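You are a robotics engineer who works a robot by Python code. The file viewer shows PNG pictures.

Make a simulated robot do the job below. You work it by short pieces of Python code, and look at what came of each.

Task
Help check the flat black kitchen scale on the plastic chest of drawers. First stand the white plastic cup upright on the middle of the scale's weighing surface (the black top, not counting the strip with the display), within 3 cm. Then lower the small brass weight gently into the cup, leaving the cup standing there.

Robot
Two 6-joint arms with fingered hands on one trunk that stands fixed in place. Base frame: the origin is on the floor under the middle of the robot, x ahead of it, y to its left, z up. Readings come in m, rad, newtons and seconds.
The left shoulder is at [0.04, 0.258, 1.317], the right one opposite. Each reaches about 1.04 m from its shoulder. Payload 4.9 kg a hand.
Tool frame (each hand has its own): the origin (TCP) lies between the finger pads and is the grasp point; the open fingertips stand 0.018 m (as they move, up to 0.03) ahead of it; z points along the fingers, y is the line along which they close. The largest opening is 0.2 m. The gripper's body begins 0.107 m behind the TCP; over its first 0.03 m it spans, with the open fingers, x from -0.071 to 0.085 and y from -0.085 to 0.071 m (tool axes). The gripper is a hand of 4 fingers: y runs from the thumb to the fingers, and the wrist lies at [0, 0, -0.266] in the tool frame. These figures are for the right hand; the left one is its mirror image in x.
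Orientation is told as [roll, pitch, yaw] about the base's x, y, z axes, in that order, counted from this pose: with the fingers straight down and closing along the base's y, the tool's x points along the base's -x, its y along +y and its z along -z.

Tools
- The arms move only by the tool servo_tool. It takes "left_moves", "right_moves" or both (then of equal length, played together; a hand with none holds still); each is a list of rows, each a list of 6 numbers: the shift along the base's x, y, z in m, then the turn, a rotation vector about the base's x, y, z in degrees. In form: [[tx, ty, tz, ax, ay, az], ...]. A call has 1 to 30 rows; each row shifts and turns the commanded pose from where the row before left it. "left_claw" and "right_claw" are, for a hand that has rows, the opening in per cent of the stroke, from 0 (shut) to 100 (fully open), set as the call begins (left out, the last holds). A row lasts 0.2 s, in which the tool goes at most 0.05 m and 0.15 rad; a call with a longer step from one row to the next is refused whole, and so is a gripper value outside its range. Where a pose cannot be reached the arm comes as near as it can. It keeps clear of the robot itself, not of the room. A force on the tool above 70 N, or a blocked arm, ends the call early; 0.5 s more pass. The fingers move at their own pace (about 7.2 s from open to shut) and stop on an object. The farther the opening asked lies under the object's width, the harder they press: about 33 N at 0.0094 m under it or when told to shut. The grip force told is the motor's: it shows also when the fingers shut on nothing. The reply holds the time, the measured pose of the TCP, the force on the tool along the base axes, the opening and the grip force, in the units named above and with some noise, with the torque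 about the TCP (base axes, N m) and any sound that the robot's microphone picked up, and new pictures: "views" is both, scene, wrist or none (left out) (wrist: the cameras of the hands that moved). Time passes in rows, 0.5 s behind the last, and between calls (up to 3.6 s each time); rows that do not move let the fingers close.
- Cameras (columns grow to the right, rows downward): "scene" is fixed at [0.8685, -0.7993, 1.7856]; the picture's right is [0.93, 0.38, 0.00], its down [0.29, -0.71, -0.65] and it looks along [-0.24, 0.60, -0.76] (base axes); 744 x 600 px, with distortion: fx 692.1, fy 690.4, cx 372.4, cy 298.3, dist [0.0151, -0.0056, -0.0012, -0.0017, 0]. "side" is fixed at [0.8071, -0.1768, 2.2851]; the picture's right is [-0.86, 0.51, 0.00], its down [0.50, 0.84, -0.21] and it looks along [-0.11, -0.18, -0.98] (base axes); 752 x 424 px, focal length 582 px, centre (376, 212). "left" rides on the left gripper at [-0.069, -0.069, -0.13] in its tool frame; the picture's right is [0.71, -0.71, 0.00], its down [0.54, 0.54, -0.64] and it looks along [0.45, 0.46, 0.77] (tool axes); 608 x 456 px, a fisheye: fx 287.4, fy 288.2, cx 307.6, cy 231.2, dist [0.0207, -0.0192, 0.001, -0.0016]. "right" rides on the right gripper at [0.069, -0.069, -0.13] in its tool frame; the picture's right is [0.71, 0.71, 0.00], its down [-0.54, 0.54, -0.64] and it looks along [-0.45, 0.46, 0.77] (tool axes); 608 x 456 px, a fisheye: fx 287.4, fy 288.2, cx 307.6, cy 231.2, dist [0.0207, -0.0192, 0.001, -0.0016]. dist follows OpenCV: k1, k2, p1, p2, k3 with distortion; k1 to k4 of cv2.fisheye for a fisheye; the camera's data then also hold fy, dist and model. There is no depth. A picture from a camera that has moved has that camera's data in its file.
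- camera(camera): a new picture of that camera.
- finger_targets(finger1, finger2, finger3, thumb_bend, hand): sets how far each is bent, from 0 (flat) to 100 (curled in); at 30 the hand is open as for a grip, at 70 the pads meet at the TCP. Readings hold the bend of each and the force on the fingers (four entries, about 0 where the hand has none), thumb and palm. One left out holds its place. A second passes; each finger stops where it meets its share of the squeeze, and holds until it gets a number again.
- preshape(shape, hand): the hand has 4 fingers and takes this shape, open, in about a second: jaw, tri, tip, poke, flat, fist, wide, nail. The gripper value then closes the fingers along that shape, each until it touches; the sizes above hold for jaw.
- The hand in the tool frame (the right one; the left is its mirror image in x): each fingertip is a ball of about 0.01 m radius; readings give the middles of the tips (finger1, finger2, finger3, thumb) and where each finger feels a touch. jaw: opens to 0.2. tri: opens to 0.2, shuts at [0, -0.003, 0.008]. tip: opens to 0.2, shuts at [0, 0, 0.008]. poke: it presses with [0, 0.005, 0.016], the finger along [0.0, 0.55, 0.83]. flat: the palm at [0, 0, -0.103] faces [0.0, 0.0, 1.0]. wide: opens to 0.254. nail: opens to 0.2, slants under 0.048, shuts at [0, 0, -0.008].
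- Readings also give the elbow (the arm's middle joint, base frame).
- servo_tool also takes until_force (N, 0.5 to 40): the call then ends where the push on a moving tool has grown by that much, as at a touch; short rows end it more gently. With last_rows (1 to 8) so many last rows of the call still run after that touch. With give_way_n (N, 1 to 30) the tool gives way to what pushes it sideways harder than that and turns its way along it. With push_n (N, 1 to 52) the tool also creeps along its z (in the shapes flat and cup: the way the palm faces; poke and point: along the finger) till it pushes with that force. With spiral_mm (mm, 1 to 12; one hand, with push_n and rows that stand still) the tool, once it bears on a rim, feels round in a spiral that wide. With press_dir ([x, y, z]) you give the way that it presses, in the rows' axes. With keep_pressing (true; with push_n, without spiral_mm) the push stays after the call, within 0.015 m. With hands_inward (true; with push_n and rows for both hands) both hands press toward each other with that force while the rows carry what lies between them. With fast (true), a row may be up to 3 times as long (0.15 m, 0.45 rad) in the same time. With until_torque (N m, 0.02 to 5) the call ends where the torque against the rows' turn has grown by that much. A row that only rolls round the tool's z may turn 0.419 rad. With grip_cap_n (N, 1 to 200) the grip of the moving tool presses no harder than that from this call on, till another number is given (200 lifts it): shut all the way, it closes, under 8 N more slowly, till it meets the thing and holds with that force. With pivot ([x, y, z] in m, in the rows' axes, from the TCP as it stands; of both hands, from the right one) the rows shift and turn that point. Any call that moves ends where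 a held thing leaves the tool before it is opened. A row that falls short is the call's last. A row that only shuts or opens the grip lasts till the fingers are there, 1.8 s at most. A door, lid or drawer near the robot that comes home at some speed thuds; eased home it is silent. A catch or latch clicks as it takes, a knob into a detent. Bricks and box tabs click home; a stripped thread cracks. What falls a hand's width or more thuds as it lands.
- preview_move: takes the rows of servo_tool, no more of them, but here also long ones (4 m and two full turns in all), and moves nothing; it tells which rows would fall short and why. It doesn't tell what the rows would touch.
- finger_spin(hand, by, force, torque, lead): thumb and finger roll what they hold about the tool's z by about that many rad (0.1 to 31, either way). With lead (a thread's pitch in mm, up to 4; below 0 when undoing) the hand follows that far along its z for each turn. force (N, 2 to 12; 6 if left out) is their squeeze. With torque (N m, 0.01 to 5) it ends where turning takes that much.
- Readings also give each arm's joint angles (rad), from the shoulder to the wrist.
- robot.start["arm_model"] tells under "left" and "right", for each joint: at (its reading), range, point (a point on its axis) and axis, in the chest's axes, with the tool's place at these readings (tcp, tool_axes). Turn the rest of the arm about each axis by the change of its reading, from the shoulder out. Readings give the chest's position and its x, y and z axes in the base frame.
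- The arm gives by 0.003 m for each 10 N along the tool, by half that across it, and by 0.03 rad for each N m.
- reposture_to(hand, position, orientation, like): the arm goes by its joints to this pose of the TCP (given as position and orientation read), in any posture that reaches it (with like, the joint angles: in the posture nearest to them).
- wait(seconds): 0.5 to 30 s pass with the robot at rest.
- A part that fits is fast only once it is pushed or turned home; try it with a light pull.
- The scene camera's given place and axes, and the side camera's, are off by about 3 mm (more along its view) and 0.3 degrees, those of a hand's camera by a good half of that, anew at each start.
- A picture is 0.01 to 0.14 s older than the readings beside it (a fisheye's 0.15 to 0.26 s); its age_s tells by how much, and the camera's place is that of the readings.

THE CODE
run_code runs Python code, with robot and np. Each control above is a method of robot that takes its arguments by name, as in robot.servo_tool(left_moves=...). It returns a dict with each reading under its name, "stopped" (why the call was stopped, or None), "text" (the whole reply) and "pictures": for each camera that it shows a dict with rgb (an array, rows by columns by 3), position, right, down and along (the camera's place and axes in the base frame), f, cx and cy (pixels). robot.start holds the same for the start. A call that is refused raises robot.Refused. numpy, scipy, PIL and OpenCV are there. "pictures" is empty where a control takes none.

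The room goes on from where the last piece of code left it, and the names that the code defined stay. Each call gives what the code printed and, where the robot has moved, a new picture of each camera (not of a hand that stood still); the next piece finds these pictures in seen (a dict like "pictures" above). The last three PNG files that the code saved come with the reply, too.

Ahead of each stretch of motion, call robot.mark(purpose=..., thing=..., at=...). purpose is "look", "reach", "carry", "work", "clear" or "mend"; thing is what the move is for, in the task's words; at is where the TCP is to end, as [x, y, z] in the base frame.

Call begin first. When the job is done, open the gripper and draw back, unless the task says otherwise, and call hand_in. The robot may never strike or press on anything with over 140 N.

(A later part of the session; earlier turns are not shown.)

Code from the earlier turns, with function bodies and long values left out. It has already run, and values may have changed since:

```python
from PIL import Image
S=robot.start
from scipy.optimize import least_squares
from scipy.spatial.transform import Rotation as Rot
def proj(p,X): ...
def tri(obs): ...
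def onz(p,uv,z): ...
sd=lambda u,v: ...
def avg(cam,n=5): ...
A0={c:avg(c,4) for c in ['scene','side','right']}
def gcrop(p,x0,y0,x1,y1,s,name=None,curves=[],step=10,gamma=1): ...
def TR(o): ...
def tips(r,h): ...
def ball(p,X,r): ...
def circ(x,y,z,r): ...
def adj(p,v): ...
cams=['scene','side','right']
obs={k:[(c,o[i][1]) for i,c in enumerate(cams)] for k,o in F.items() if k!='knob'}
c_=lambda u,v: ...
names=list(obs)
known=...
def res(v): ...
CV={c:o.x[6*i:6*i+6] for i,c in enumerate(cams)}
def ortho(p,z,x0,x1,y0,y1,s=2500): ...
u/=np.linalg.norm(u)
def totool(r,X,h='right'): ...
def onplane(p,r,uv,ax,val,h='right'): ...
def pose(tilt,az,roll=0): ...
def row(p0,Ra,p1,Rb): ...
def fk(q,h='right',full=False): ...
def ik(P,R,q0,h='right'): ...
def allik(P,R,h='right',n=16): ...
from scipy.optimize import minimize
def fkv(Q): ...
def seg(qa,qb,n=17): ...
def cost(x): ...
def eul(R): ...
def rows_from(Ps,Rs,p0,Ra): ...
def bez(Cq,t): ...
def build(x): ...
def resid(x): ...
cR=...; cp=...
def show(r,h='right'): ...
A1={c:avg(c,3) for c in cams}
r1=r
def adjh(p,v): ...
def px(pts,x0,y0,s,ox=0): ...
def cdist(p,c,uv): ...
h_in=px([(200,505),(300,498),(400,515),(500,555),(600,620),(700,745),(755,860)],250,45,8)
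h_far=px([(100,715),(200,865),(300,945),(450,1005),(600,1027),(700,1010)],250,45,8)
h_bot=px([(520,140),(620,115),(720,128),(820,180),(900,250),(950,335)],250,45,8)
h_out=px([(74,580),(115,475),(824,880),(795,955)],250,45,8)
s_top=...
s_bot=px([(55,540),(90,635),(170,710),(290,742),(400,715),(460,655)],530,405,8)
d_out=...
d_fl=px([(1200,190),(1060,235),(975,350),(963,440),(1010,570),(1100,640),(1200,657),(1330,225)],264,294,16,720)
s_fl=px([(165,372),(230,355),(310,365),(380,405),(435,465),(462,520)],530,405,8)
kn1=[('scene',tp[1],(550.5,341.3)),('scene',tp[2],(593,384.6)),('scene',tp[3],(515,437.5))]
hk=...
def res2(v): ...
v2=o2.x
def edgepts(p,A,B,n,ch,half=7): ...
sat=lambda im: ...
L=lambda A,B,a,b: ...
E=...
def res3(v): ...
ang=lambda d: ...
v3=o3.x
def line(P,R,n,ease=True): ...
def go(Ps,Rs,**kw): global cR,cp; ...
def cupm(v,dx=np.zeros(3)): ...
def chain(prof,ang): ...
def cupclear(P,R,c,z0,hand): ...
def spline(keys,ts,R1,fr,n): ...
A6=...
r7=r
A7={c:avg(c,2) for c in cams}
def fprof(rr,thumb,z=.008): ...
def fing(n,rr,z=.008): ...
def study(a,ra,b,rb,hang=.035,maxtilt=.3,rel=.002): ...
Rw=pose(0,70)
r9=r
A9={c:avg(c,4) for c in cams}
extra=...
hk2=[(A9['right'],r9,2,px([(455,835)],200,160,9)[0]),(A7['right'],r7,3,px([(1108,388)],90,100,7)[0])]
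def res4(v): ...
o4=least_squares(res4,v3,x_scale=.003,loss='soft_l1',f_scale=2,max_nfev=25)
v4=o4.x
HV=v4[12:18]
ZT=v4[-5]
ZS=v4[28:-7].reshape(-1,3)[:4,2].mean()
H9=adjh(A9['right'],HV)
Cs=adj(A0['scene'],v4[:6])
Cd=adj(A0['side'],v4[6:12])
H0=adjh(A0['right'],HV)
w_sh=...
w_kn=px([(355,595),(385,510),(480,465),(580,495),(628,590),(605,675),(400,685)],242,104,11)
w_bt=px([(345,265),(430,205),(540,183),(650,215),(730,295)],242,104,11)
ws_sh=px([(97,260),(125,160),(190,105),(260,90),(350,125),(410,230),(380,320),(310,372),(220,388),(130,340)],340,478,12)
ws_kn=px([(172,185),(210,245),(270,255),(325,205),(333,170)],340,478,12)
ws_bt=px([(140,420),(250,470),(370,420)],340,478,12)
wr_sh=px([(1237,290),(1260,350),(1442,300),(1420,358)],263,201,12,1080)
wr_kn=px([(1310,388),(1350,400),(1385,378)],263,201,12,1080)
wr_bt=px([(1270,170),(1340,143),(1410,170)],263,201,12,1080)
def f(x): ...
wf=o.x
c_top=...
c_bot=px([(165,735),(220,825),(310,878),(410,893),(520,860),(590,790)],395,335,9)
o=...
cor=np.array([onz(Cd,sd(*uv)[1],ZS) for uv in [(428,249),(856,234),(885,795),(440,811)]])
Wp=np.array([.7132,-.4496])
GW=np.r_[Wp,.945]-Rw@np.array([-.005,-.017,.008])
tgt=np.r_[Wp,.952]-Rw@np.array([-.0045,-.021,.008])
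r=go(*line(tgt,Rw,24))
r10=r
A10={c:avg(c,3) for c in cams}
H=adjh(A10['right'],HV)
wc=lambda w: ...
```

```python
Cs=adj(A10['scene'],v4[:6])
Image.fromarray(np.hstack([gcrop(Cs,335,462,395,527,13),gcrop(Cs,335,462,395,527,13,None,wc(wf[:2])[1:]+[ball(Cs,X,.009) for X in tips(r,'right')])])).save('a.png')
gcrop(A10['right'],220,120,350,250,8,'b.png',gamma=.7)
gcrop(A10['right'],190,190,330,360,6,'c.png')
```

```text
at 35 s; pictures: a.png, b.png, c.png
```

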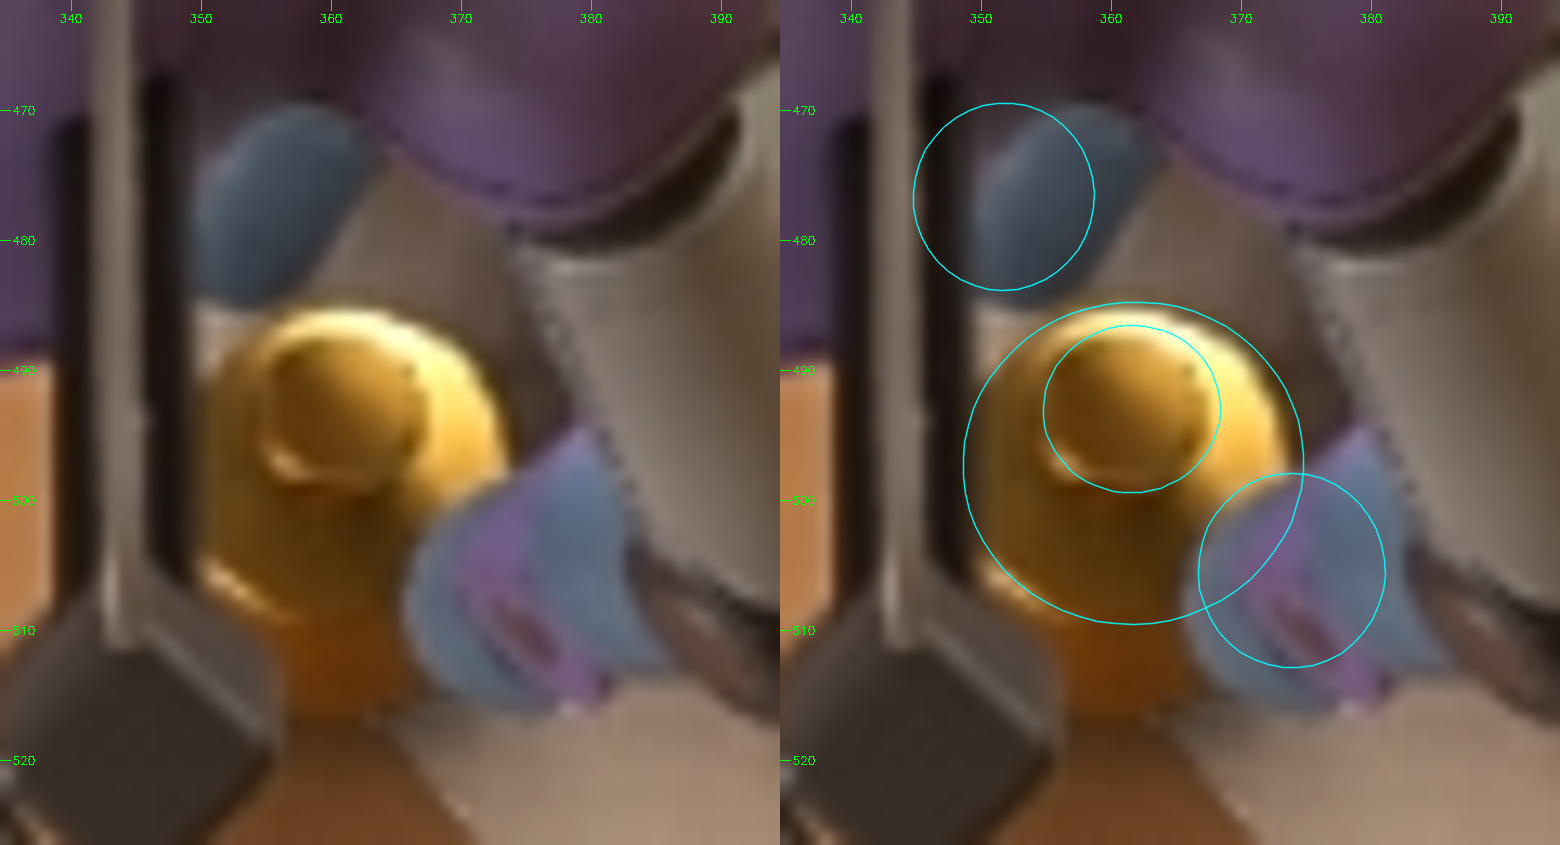

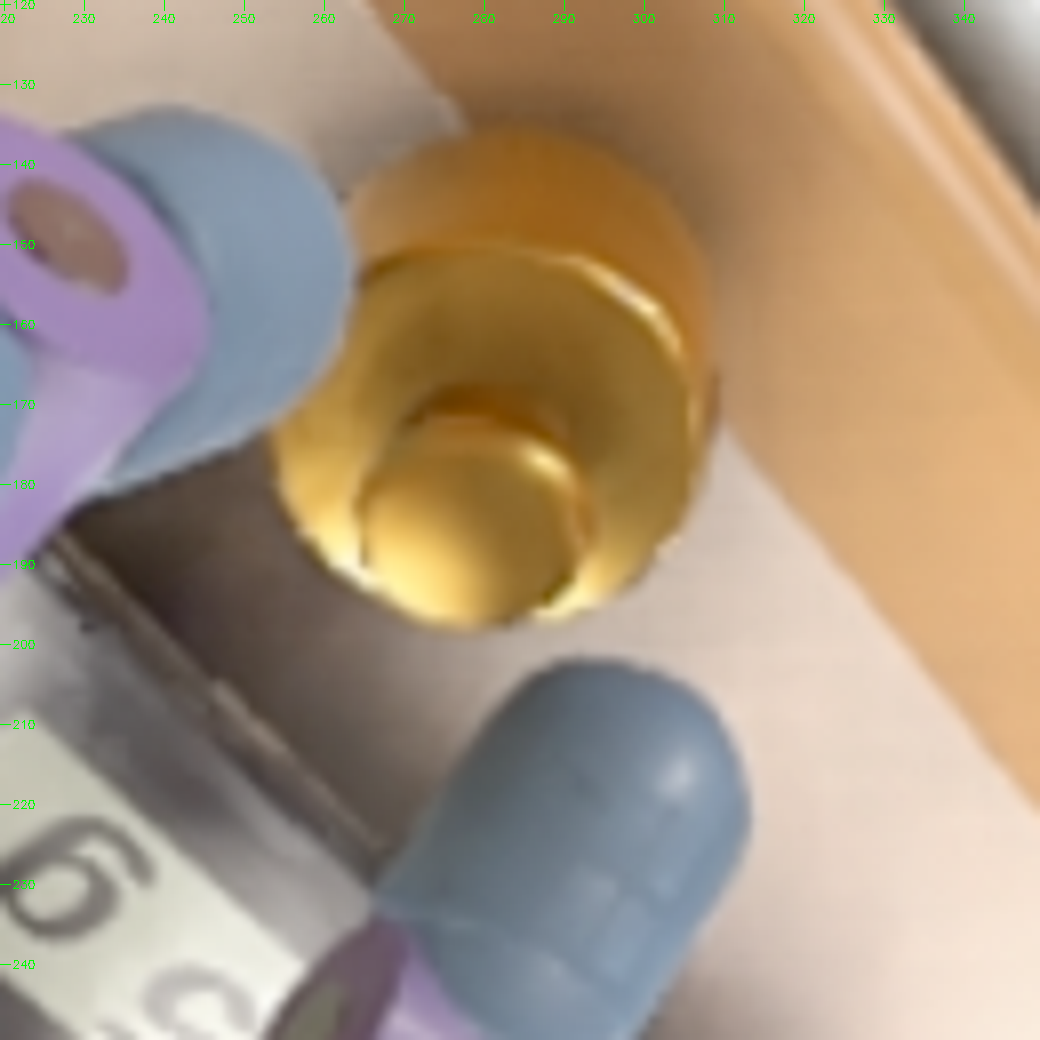

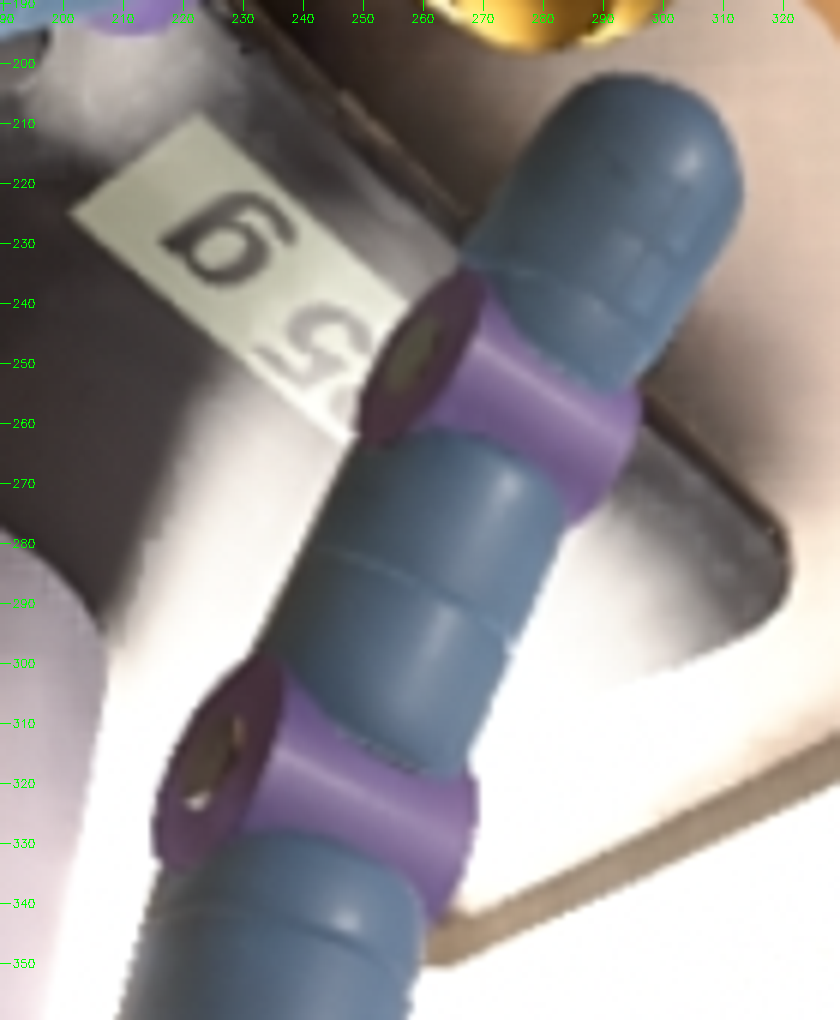

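```python
for nm,v in [('raw',np.zeros(18)),('v2',v2),('v4',v4)]:
    H=adjh(A10['right'],v[12:18]);Cs=adj(A10['scene'],v[:6]);print(nm)
    for k,a,b in [('f3',(351.5,477.7),(296,219)),('th',(373.5,508.3),(244.5,153.5)),('knob',(360.8,492.6),(278.6,184.7)),('shoulder',(360.7,497.3),(280.8,173.5))]:
        X,e=tri([(Cs,a),(H,b)]);print('  ',k,totool(r10,X),X,e)
    print('   f3 joints',onplane(H,r10,px([(412,358)],190,190,6)[0],1,-.0108),onplane(H,r10,px([(214,760)],190,190,6)[0],1,-.012))
    H9=adjh(A9['right'],v[12:18])
    print('   hand-only knob',tri([(H,(278.6,184.7)),(H9,px([(490,600)],242,104,11)[0]),(adjh(A0['right'],v[12:18]),(284.6,229))]))
```

```text
raw
   f3 [-0.0128  0.0025  0.0138] [ 0.693  -0.4333  0.946 ] [array([1.5, 0.3]), array([3.1, 0.7])]
   th [ 0.0076 -0.0522 -0.0059] [ 0.7373 -0.4711  0.9659] [array([0.1, 1.4]), array([0.3, 3.4])]
   knob [-0.0082 -0.0178  0.0243] [ 0.7105 -0.4446  0.9356] [array([1.3, 1.2]), array([2.6, 2.4])]
   shoulder [-0.0061 -0.019   0.0339] [ 0.711  -0.447   0.9259] [array([1.1, 1.4]), array([2.2, 2.8])]
   f3 joints [-0.033  -0.0108 -0.0078] [-0.0536 -0.012  -0.0461]
   hand-only knob (array([ 0.7141, -0.4495,  0.9439]), [array([-1. ,  0.9]), array([ 0.5, -0.4]), array([-0.1, -0.1])])
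v2
   f3 [-0.0072 -0.003   0.0021] [ 0.6962 -0.4404  0.9577] [array([1.9, 0.4]), array([4.3, 1. ])]
   th [ 0.0098 -0.053  -0.0112] [ 0.7374 -0.4734  0.9713] [array([-0. , -0.3]), array([-0. , -0.8])]
   knob [ 0.0007 -0.0248  0.0032] [ 0.714  -0.4552  0.9567] [array([0.9, 0.9]), array([2.2, 2.1])]
   shoulder [ 0.0041 -0.0273  0.0078] [ 0.7151 -0.4593  0.9521] [array([0.7, 0.9]), array([1.6, 2. ])]
   f3 joints [-0.0333 -0.0108 -0.008 ] [-0.053  -0.012  -0.0451]
   hand-only knob (array([ 0.7138, -0.4482,  0.9436]), [array([-0.3,  0.1]), array([ 1.2, -1.4]), array([0.5, 0.4])])
v4
   f3 [-0.0099 -0.0013  0.0098] [ 0.6955 -0.4373  0.95  ] [array([0.9, 0.2]), array([2. , 0.5])]
   th [ 0.0042 -0.0507  0.0041] [ 0.7371 -0.4673  0.9559] [array([-0., -0.]), array([ 0. , -0.1])]
   knob [-0.006  -0.0203  0.021 ] [ 0.7121 -0.4474  0.9389] [array([0.5, 0.4]), array([1.1, 0.9])]
   shoulder [-0.0044 -0.0212  0.0313] [ 0.7124 -0.4493  0.9286] [array([0.4, 0.5]), array([0.8, 1. ])]
   f3 joints [-0.032  -0.0108 -0.0059] [-0.0517 -0.012  -0.0428]
   hand-only knob (array([ 0.7134, -0.4483,  0.941 ]), [array([-0.8,  0.8]), array([ 0.8, -0.9]), array([0.1, 0.1])])
at 35 s; pictures: none, as the robot has not moved
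```

```python
tgt=cp+cR@np.array([0,-.002,.0078])
robot.mark(purpose='reach',thing='small brass weight',at=tgt.tolist())
r=go(*line(tgt,Rw,4,False),until_force=1.5)
if not r['stopped'] and max(r['right_finger forces'])<.8:
    r=robot.finger_targets(thumb_bend=65,hand='right');show(r)
    r=robot.wait(seconds=1.0);show(r)
r11=r;A11={c:avg(c,2) for c in cams};gcrop(A11['right'],220,120,350,250,8,'a.png',gamma=.8)
```

```text
stopped stopped in row 4 (right hand): the force on the tool changed by as much as was asked; the commanded pose now lies on the row's line, as far along as the tool got clock 36.1
right_position: [0.6938, -0.4473, 0.9565]
right_orientation: [-0.004, 0.002, 1.222]
right_ft_force: [-0.9, 0.6, 1.5]
right_torque: [0.03, -0.01, 0.01]
right_gripper_width: 0.0707
right_gripper_force: 0.5
right_shape: fingers
right_bend: [45.0, 45.0, 70.0, 55.0]
right_finger forces: [0.1, 0.0, 1.2, 0.0, 0.0, 0.0]
right_fingertips: [[0.0716, 0.0001, 0.008], [0.0, 0.0728, 0.0086], [-0.0079, 0.0004, 0.0078], [-0.0003, -0.0472, 0.0082]]
right_touch: [-, -, [-0.0074, -0.0058, 0.0186], -]
right_joint angles: [0.817, 0.335, 0.0, 1.129, 1.283, -2.567, -1.909]
right_elbow: [0.3207, -0.3806, 1.0973]
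right joints allow a turn about the tool's z of: [4.887, -1.047]
stopped in row 4 (right hand): the force on the tool changed by as much as was asked; the commanded pose now lies on the row's line, as far along as the tool got
aim [ 0.6938 -0.4473  0.9565] [-0.004  0.002  1.222]
at 36 s; pictures: scene, right, side, a.png
```

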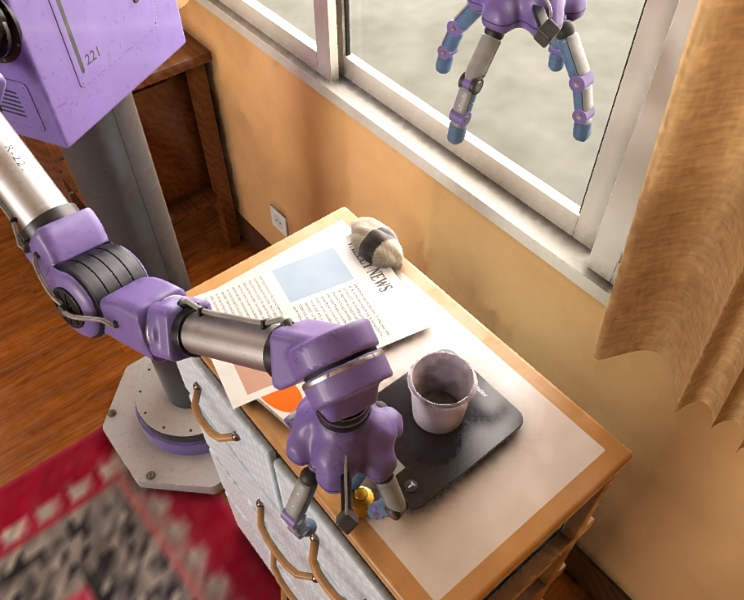

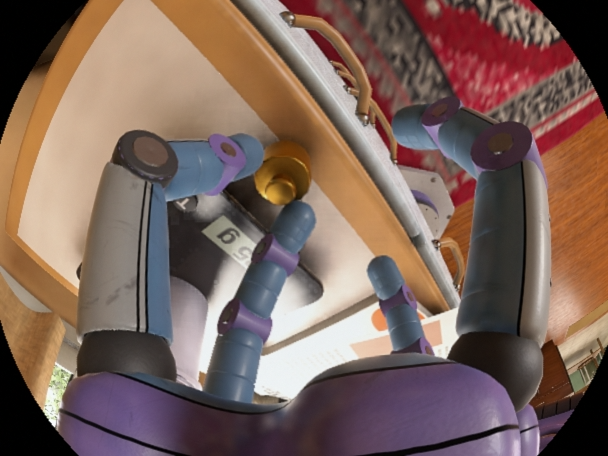

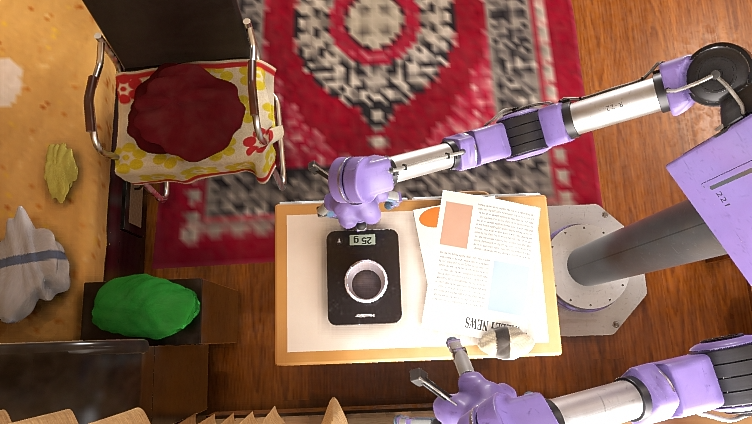

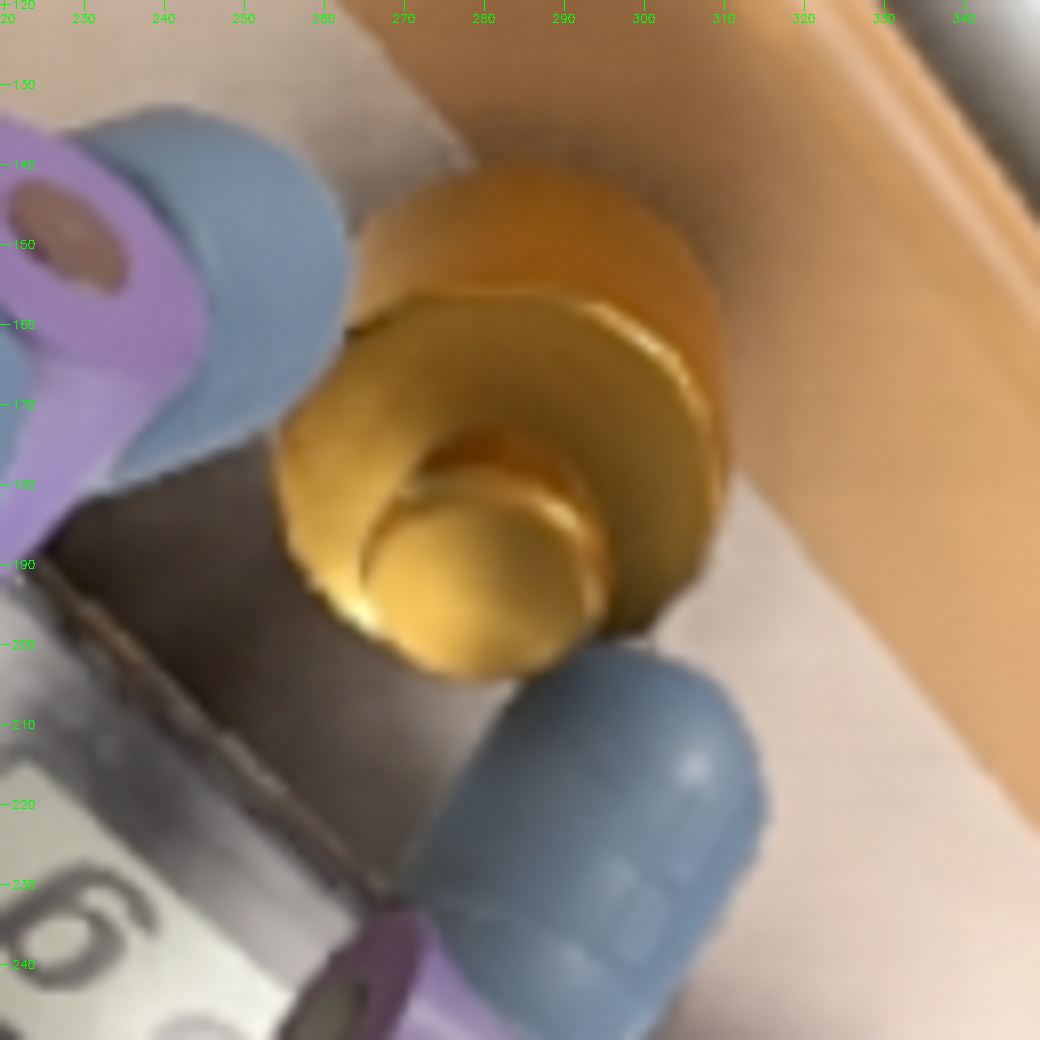

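```python
tgt=cp+[0,0,.002]
robot.mark(purpose='reach',thing='small brass weight',at=tgt.tolist())
r=go([tgt],[cR])
r=robot.finger_targets(thumb_bend=65,hand='right');show(r)
r=robot.wait(seconds=1.2);show(r)
r12=r;A12={c:avg(c,2) for c in cams};gcrop(A12['right'],220,120,350,250,8,'a.png',gamma=.8)
```

```text
stopped None clock 36.8
right_position: [0.6942, -0.4475, 0.9567]
right_orientation: [-0.004, 0.002, 1.222]
right_ft_force: [0.7, -0.2, 0.7]
right_torque: [0.02, 0.01, 0.04]
right_gripper_width: 0.0707
right_gripper_force: 0.0
right_shape: fingers
right_bend: [45.0, 45.0, 69.0, 55.0]
right_finger forces: [0.0, 0.0, 0.1, 0.1, 0.0, 0.1]
right_fingertips: [[0.0716, 0.0001, 0.008], [0.0, 0.0728, 0.0086], [-0.012, -0.0004, 0.0088], [-0.0003, -0.0472, 0.0082]]
right_joint angles: [0.815, 0.337, 0.0, 1.133, 1.288, -2.574, -1.902]
right_elbow: [0.3207, -0.3806, 1.0973]
right joints allow a turn about the tool's z of: [4.887, -1.047]
aim [ 0.6938 -0.4473  0.9585] [-0.004  0.002  1.222]
stopped None clock 38.1
right_position: [0.6944, -0.4475, 0.9569]
right_orientation: [-0.004, 0.002, 1.222]
right_ft_force: [0.5, -0.6, 0.5]
right_mean force: [0.28, 0.07, 0.14]
right_torque: [-0.01, 0.03, -0.02]
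right_gripper_width: 0.0633
right_gripper_force: 1.4
right_shape: fingers
right_bend: [45.0, 45.0, 70.0, 63.0]
right_finger forces: [0.0, 0.1, 1.2, 0.1, 1.3, 0.1]
right_fingertips: [[0.0716, 0.0001, 0.008], [0.0, 0.0728, 0.0086], [-0.0103, 0.0015, 0.0083], [-0.0001, -0.032, 0.0109]]
right_touch: [-, -, [-0.0093, -0.0059, 0.0169], [-0.002, -0.0237, 0.011]]
right_joint angles: [0.815, 0.337, 0.0, 1.133, 1.288, -2.574, -1.902]
right_elbow: [0.3207, -0.3806, 1.0973]
stopped None clock 39.3
right_position: [0.6941, -0.4478, 0.9582]
right_orientation: [-0.004, 0.002, 1.222]
right_ft_force: [0.6, -0.1, 1.1]
right_mean force: [0.8, -0.13, 0.99]
right_torque: [0.02, 0.03, -0.02]
right_gripper_width: 0.0599
right_gripper_force: 8.6
right_shape: fingers
right_bend: [45.0, 45.0, 70.0, 64.0]
right_finger forces: [0.0, 0.0, 7.9, 0.0, 8.8, 0.1]
right_fingertips: [[0.0716, 0.0001, 0.008], [0.0, 0.0728, 0.0086], [-0.0103, 0.0067, 0.0079], [-0.0001, -0.0228, 0.0086]]
right_touch: [-, -, [-0.0067, 0.0007, 0.0111], [-0.0019, -0.018, 0.0101]]
right_joint angles: [0.817, 0.337, 0.0, 1.133, 1.29, -2.576, -1.901]
right_elbow: [0.3201, -0.3824, 1.101]
at 39 s; pictures: scene, right, side, a.png
```

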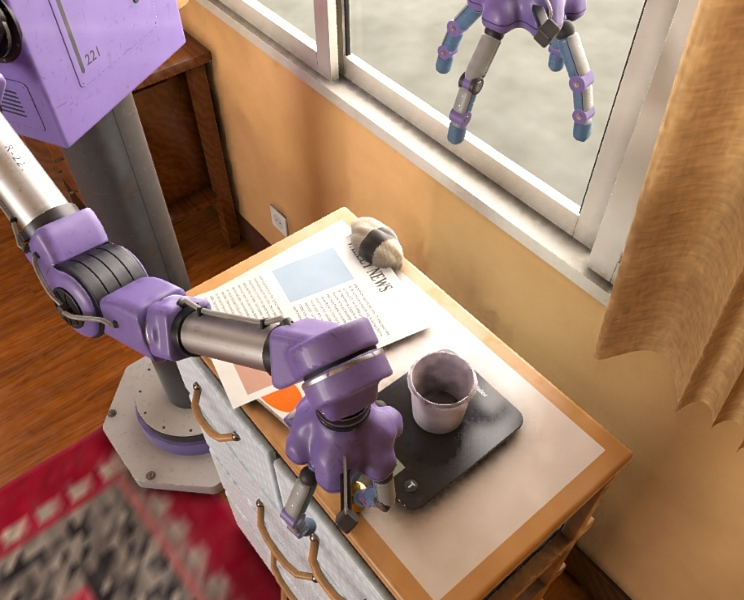

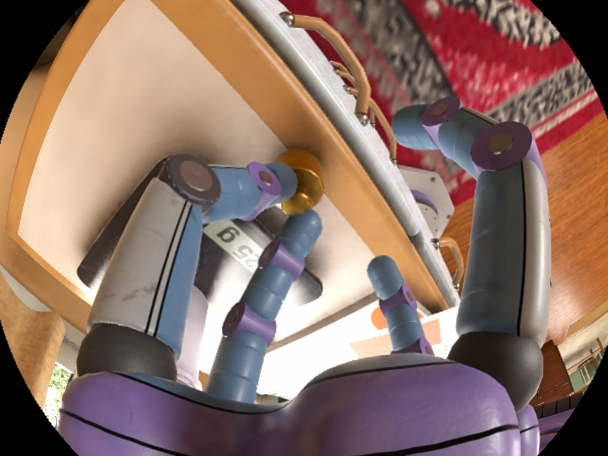

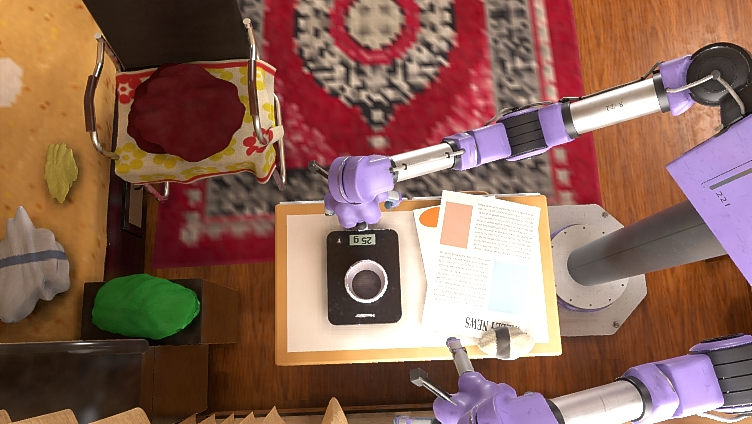

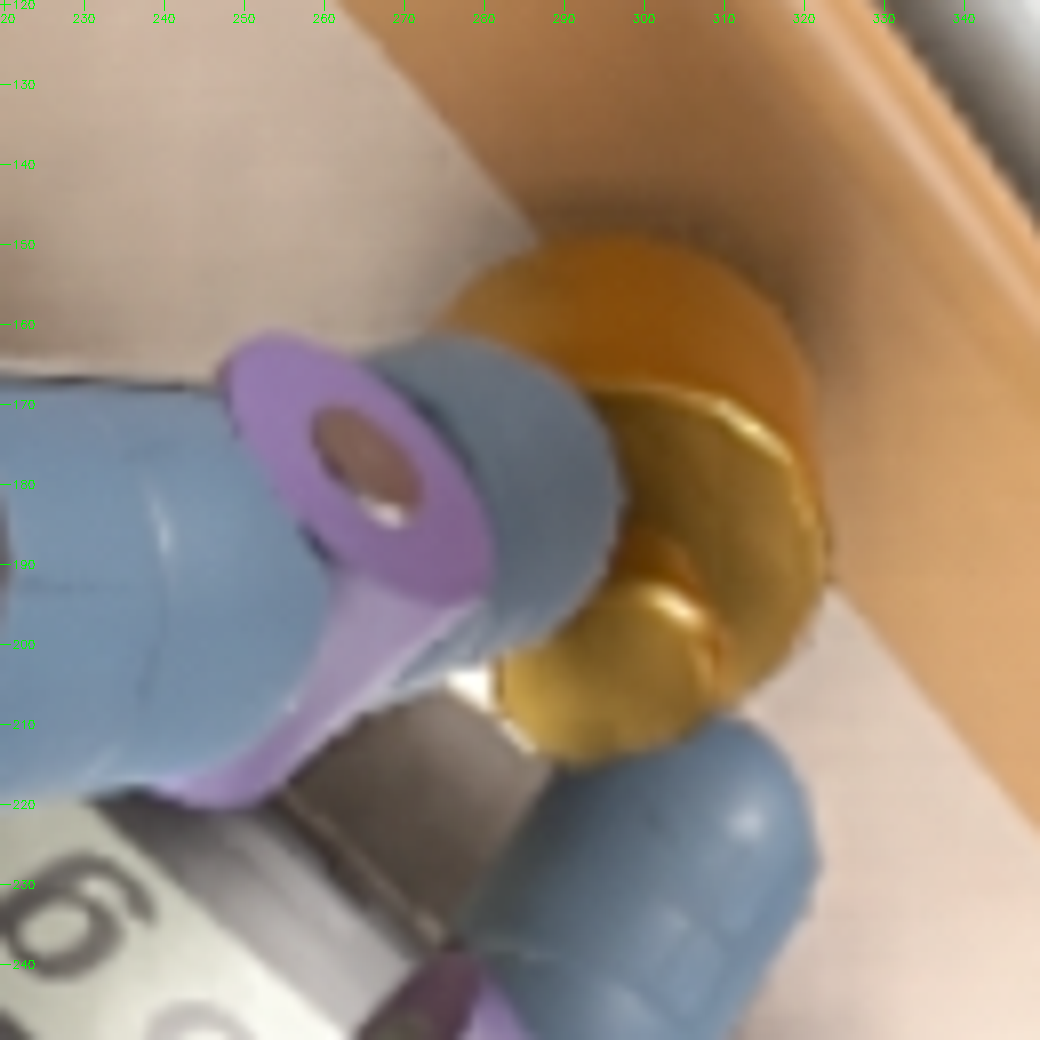

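```python
ZT,ZS=.914,.932
def f3chain(dy):
    c=chain([(.0103,.008),(.029,-.014),(.048,-.050),(.057,-.115)],np.pi);c[:,1]+=dy*(c[:,2]+.115)/.123;return c
HOLD=[f3chain(.0067),fing('th',.023)];REL=[f3chain(.001),fing('th',.0325)];FREE=[fing('f1',.0716),fing('f2',.0728)]
KH=np.array([-.0043,-.0087,.0105]);KR=np.array([-.0045,-.016,.0105]);HANG=.0335
def wpts(k): return np.r_[circ(k[0],k[1],k[2]+HANG,.017)[::3],circ(k[0],k[1],k[2]+HANG-.022,.017)[::3]]
def inner(Y):
    rr=np.linalg.norm(Y[:,:2],axis=1);z=Y[:,2];return np.where(z>.085,np.hypot(rr-.0405,z-.085),.0335+.007*z/.085-rr)
def best(mt):
    def con(x):
        R=Rot.from_rotvec([x[3],x[4],0]).as_matrix()@Rw;T=lambda X:X@R.T+x[:3]
        return np.r_[inner(T(np.concatenate(REL)))-.0095,inner(T(np.r_[wpts(KR),wpts(KH)]))-.002,T(np.concatenate(FREE))[:,2]-.02,mt**2-x[3]**2-x[4]**2]
    ob=lambda x:10*((Rot.from_rotvec([x[3],x[4],0]).as_matrix()@Rw@(KR+[0,0,HANG]))[2]+x[2])
    o=minimize(ob,[-.02,0,.075,0,-.01],constraints=dict(type='ineq',fun=lambda x:10*con(x)),method='SLSQP');x=o.x
    R=Rot.from_rotvec([x[3],x[4],0]).as_matrix()@Rw
    print(mt,o.success,x,'gap',round(o.fun/10-.003,4),'edge gap',round((wpts(KR)@R.T)[:,2].min()+x[2]-.003,4),'hold clear',[round(inner(c@R.T+x[:3]).min()-.0095,4) for c in HOLD],'free',cupclear(x[:3],R,np.zeros(2),0,FREE),'bottom',R@(KR+[0,0,HANG])+x[:3])
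    return x,R
sol={mt:best(mt) for mt in (.1,.2,.26,.35)}
for v in (np.zeros(18),np.r_[CV['scene'],CV['side'],np.zeros(6)],v2,v4):
    print(tri([(adj(A9['scene'],v[:6]),px([(432,389)],395,335,9)[0]),(adj(A9['side'],v[6:12]),(366,281))]))
gcrop(A9['side'],338,253,394,309,16,'a.png')
```

```text
0.1 True [-0.027  -0.0079  0.0584  0.0144 -0.099 ] gap 0.0133 edge gap 0.0116 hold clear [np.float64(-0.0035), np.float64(0.005)] free [0.0401 0.0457] bottom [-0.0061 -0.0086  0.0163]
0.2 True [-0.0237 -0.0104  0.0557 -0.0225 -0.1987] gap 0.0128 edge gap 0.0095 hold clear [np.float64(-0.0033), np.float64(0.0047)] free [0.0404 0.041 ] bottom [ 0.0013 -0.0126  0.0158]
0.26 True [-0.0216 -0.0092  0.0539  0.0172 -0.2594] gap 0.0126 edge gap 0.0082 hold clear [np.float64(-0.0033), np.float64(0.0045)] free [0.038  0.0384] bottom [ 0.0057 -0.0097  0.0156]
0.35 True [-0.0212 -0.009   0.0536  0.0233 -0.2687] gap 0.0126 edge gap 0.0081 hold clear [np.float64(-0.0033), np.float64(0.0045)] free [0.0376 0.038 ] bottom [ 0.0064 -0.0093  0.0156]
(array([ 0.7643, -0.2889,  1.019 ]), [array([1.7, 0.4]), array([ 0.8, -0.7])])
(array([ 0.7631, -0.2883,  1.0168]), [array([-0.1, -0. ]), array([-0.1,  0. ])])
(array([ 0.7615, -0.2884,  1.0142]), [array([-0.2, -0.1]), array([-0.1,  0.1])])
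(array([ 0.7628, -0.2875,  1.0118]), [array([-0.2, -0.1]), array([-0.1,  0.1])])
at 39 s; pictures: a.png
```

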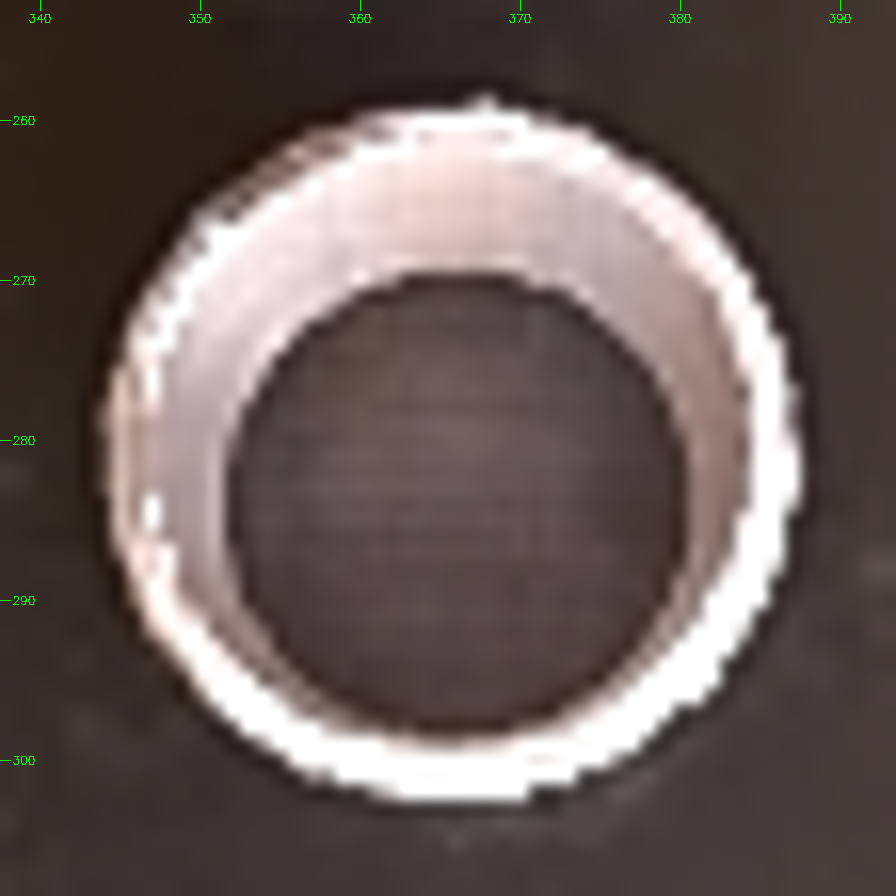

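```python
CS=np.array([.7632,-.2884]);x,Ri=sol[.2]
FIN=np.r_[CS,ZS]+x[:3];FINH=FIN+[.0035,-.003,0]
print([round(inner(c@Ri.T+FINH-np.r_[CS,ZS]).min()-.0095,4) for c in HOLD])
robot.mark(purpose='carry',thing='small brass weight',at=FIN.tolist())
r=go([cp+[0,0,z] for z in (.002,.006,.012,.018,.022)],[cR]*5)
A13=avg('right',2);Image.fromarray(np.hstack([gcrop(A12['right'],250,135,340,240,7),gcrop(A13,250,135,340,240,7)])).save('a.png')
```

```text
[np.float64(0.0008), np.float64(0.0007)]
stopped None clock 40.5
right_position: [0.6944, -0.449, 0.979]
right_orientation: [-0.004, 0.002, 1.222]
right_ft_force: [-0.1, 0.6, -1.3]
right_torque: [-0.01, 0.0, 0.0]
right_gripper_width: 0.0595
right_gripper_force: 7.1
right_shape: fingers
right_bend: [45.0, 45.0, 68.0, 64.0]
right_finger forces: [0.0, 0.0, 6.5, 0.0, 7.1, 0.0]
right_fingertips: [[0.0716, 0.0001, 0.008], [0.0, 0.0728, 0.0086], [-0.0125, 0.0072, 0.0096], [0.0004, -0.0229, 0.0071]]
right_touch: [-, -, [-0.0091, 0.0004, 0.0098], [-0.0007, -0.0155, 0.009]]
right_joint angles: [0.841, 0.342, 0.0, 1.148, 1.37, -2.672, -1.822]
right_elbow: [0.3248, -0.3829, 1.106]
right joints allow a turn about the tool's z of: [4.712, -1.047]
aim [ 0.6938 -0.4473  0.9805] [-0.004  0.002  1.222]
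at 41 s; pictures: scene, right, side, a.png
```

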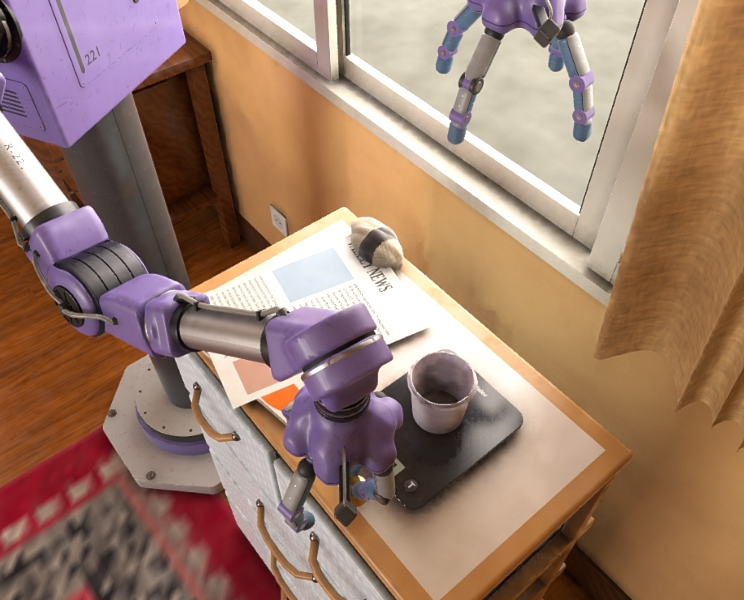

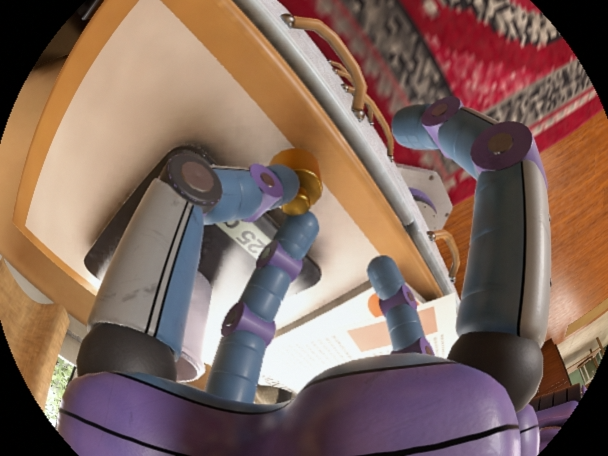

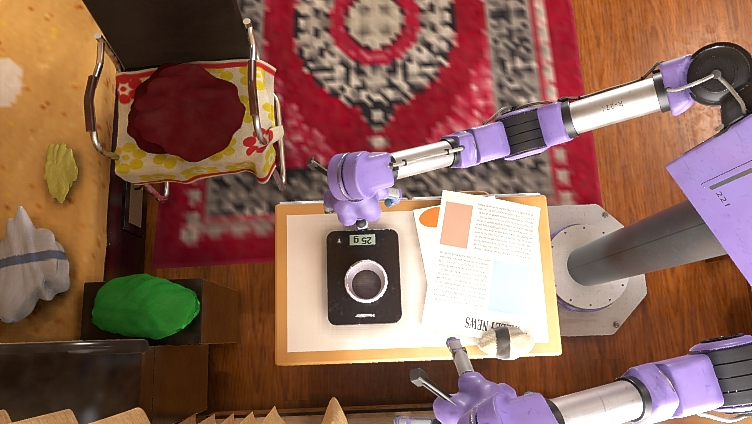

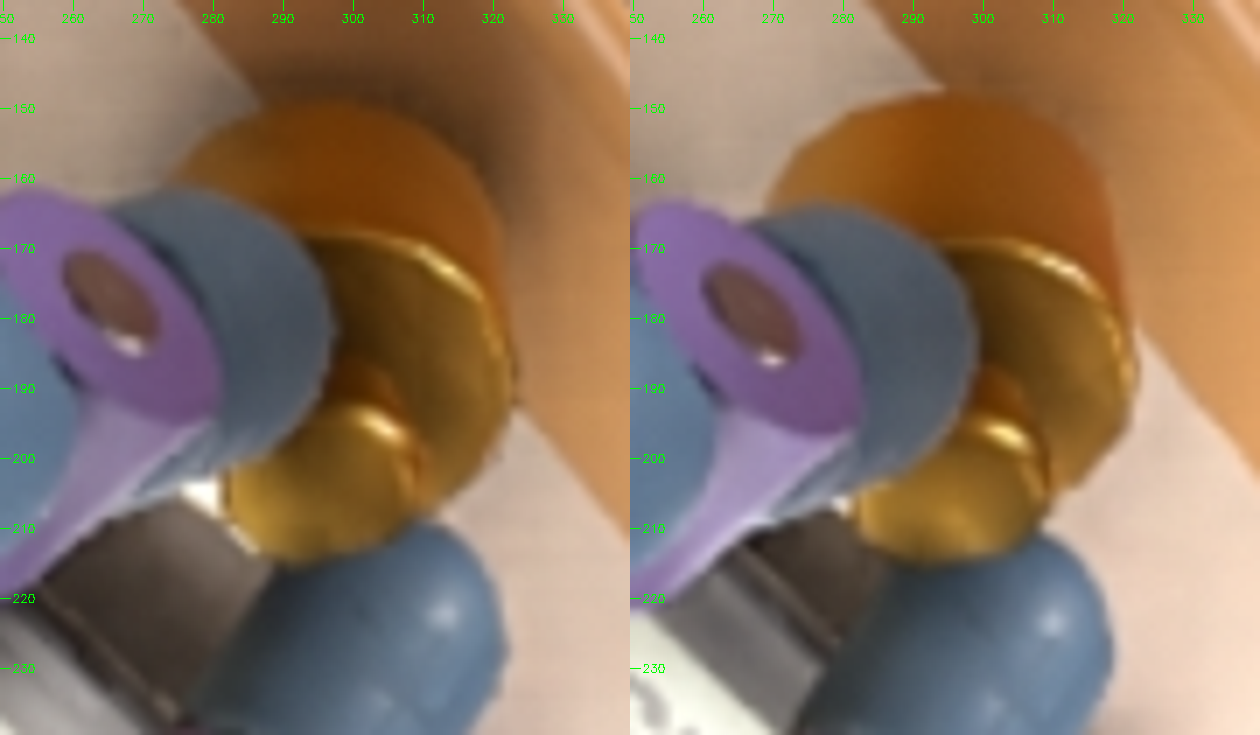

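```python
ent=FINH+[0,0,.045];d=ent-cp;d[2]=0;z=lambda P,h:np.r_[P[:2],h]
Ps,Rs=spline([cp,cp+[0,0,.005],z(cp+.08*d,1.05),z(cp+.42*d,1.085),z(cp+.9*d,1.083),z(cp+.99*d,1.06),ent],[0,.06,.28,.48,.7,.83,1],Ri,[0,.04,.8,1,1,1,1],25)
cl=np.array([cupclear(P,R,CS,ZS,HOLD+FREE+[wpts(KH)]) for P,R in zip(Ps,Rs)]);cl[:,-1]+=.01;print(cl.min(0))
if cl.min()>.007:
    r=go(Ps,Rs);r14=r;A14={c:avg(c,3) for c in cams}
    gcrop(A14['right'],140,90,370,320,5,'a.png',gamma=.8);gcrop(A14['scene'],360,330,510,490,6,'b.png',gamma=.8)
```

```text
[0.0101 0.0118 0.0353 0.0294 0.0079]
Traceback (most recent call last):
  File "code39", line 6, in <module>
    r=go(Ps,Rs);r14=r;A14={c:avg(c,3) for c in cams}
  File "code19", line 10, in go
    if not pv.startswith('every'): raise Exception(pv)
                                   ^^^^^^^^^^^^^^^^^^^
Exception: right hand would fall short: row 11 (row 11: joint 5 at its end (1 is at the shoulder); short by 0.015 m and 0.0 rad; another posture of the arm reaches the last pose)
right fingertips at the last pose, as now bent (base frame): [[0.72, -0.369, 1.02], [0.677, -0.277, 1.01], [0.742, -0.289, 1.021], [0.764, -0.31, 1.029]]
at 41 s; pictures: scene, side
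```

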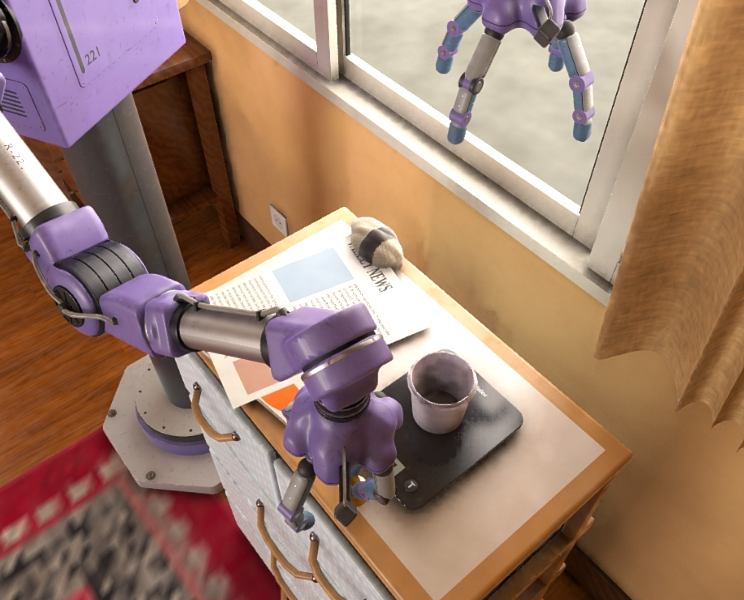

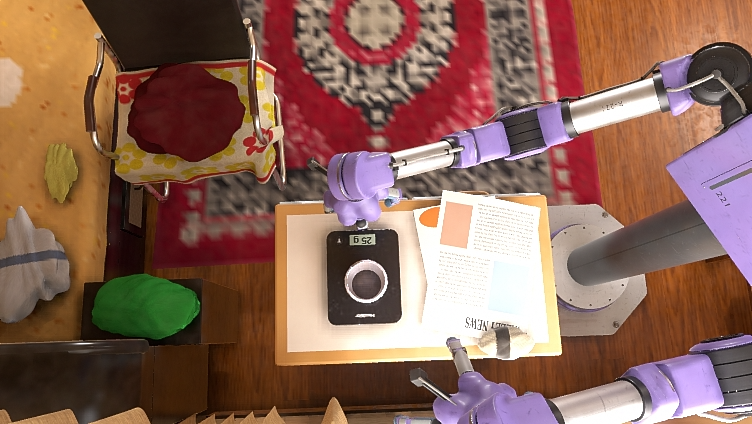

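```python
Ps,Rs=spline([cp,cp+[.001,0,.005],z(cp+d*[.6,.07,0],1.048),z(cp+d*[1,.4,0],1.084),z(cp+d*[1,.9,0],1.081),z(cp+d*[1,.99,0],1.06),ent],[0,.06,.28,.48,.7,.83,1],Ri,[0,.04,.85,1.15,1.1,1.03,1],25)
cl=np.array([cupclear(P,R,CS,ZS,HOLD+FREE+[wpts(KH)]) for P,R in zip(Ps,Rs)]);cl[:,-1]+=.01;print(cl.min(0))
qq=np.array(r['right_joint angles']);m=[]
for P,R in zip(Ps,Rs): qq,e=ik(P,R,qq);m.append(qq[5])
print(np.round(m,2))
# keep the weight itself on the cup's axis while it passes the rim
for i,(P,R) in enumerate(zip(Ps,Rs)):
    Ps[i]=P+np.array([-.004,.011,0])*np.interp(i,[10,18,21,24],[0,1,1,.6])
cl=np.array([cupclear(P,R,CS,ZS,HOLD+FREE+[wpts(KH)]) for P,R in zip(Ps,Rs)]);cl[:,-1]+=.01;print(cl.min(0))
if cl.min()>.006 and min(m)>-2.8:
    r=go(Ps,Rs);r14=r;A14={c:avg(c,3) for c in cams}
    gcrop(A14['right'],140,90,370,320,5,'a.png',gamma=.8);gcrop(A14['scene'],360,330,510,490,6,'b.png',gamma=.8)
```

```text
[0.0101 0.0118 0.0353 0.0294 0.0079]
[-2.68 -2.68 -2.68 -2.67 -2.65 -2.63 -2.62 -2.62 -2.62 -2.63 -2.64 -2.65
 -2.67 -2.69 -2.71 -2.73 -2.74 -2.74 -2.72 -2.7  -2.67 -2.65 -2.62 -2.6
 -2.58]
[0.0074 0.018  0.0308 0.0328 0.0125]
stopped None clock 46.0
right_position: [0.74, -0.2954, 1.0326]
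right_orientation: [-0.193, -0.046, 1.225]
right_ft_force: [-0.2, 1.0, -1.9]
right_torque: [-0.01, 0.04, 0.02]
right_gripper_width: 0.0595
right_gripper_force: 6.9
right_shape: fingers
right_bend: [45.0, 45.0, 68.0, 64.0]
right_finger forces: [0.0, 0.0, 6.8, 0.0, 7.0, 0.0]
right_fingertips: [[0.0716, 0.0001, 0.008], [0.0, 0.0728, 0.0086], [-0.0125, 0.0072, 0.0096], [0.0004, -0.0229, 0.0071]]
right_touch: [-, -, [-0.0088, 0.0005, 0.01], [-0.0014, -0.0148, 0.0091]]
right_joint angles: [0.846, 0.061, 0.0, 1.323, 1.089, -2.592, -1.761]
right_elbow: [0.3388, -0.2799, 1.0952]
right joints allow a turn about the tool's z of: [4.712, -1.222]
aim [ 0.7406 -0.2952  1.0327] [-0.1946 -0.0465  1.2263]
at 46 s; pictures: scene, right, side, a.png, b.png
```

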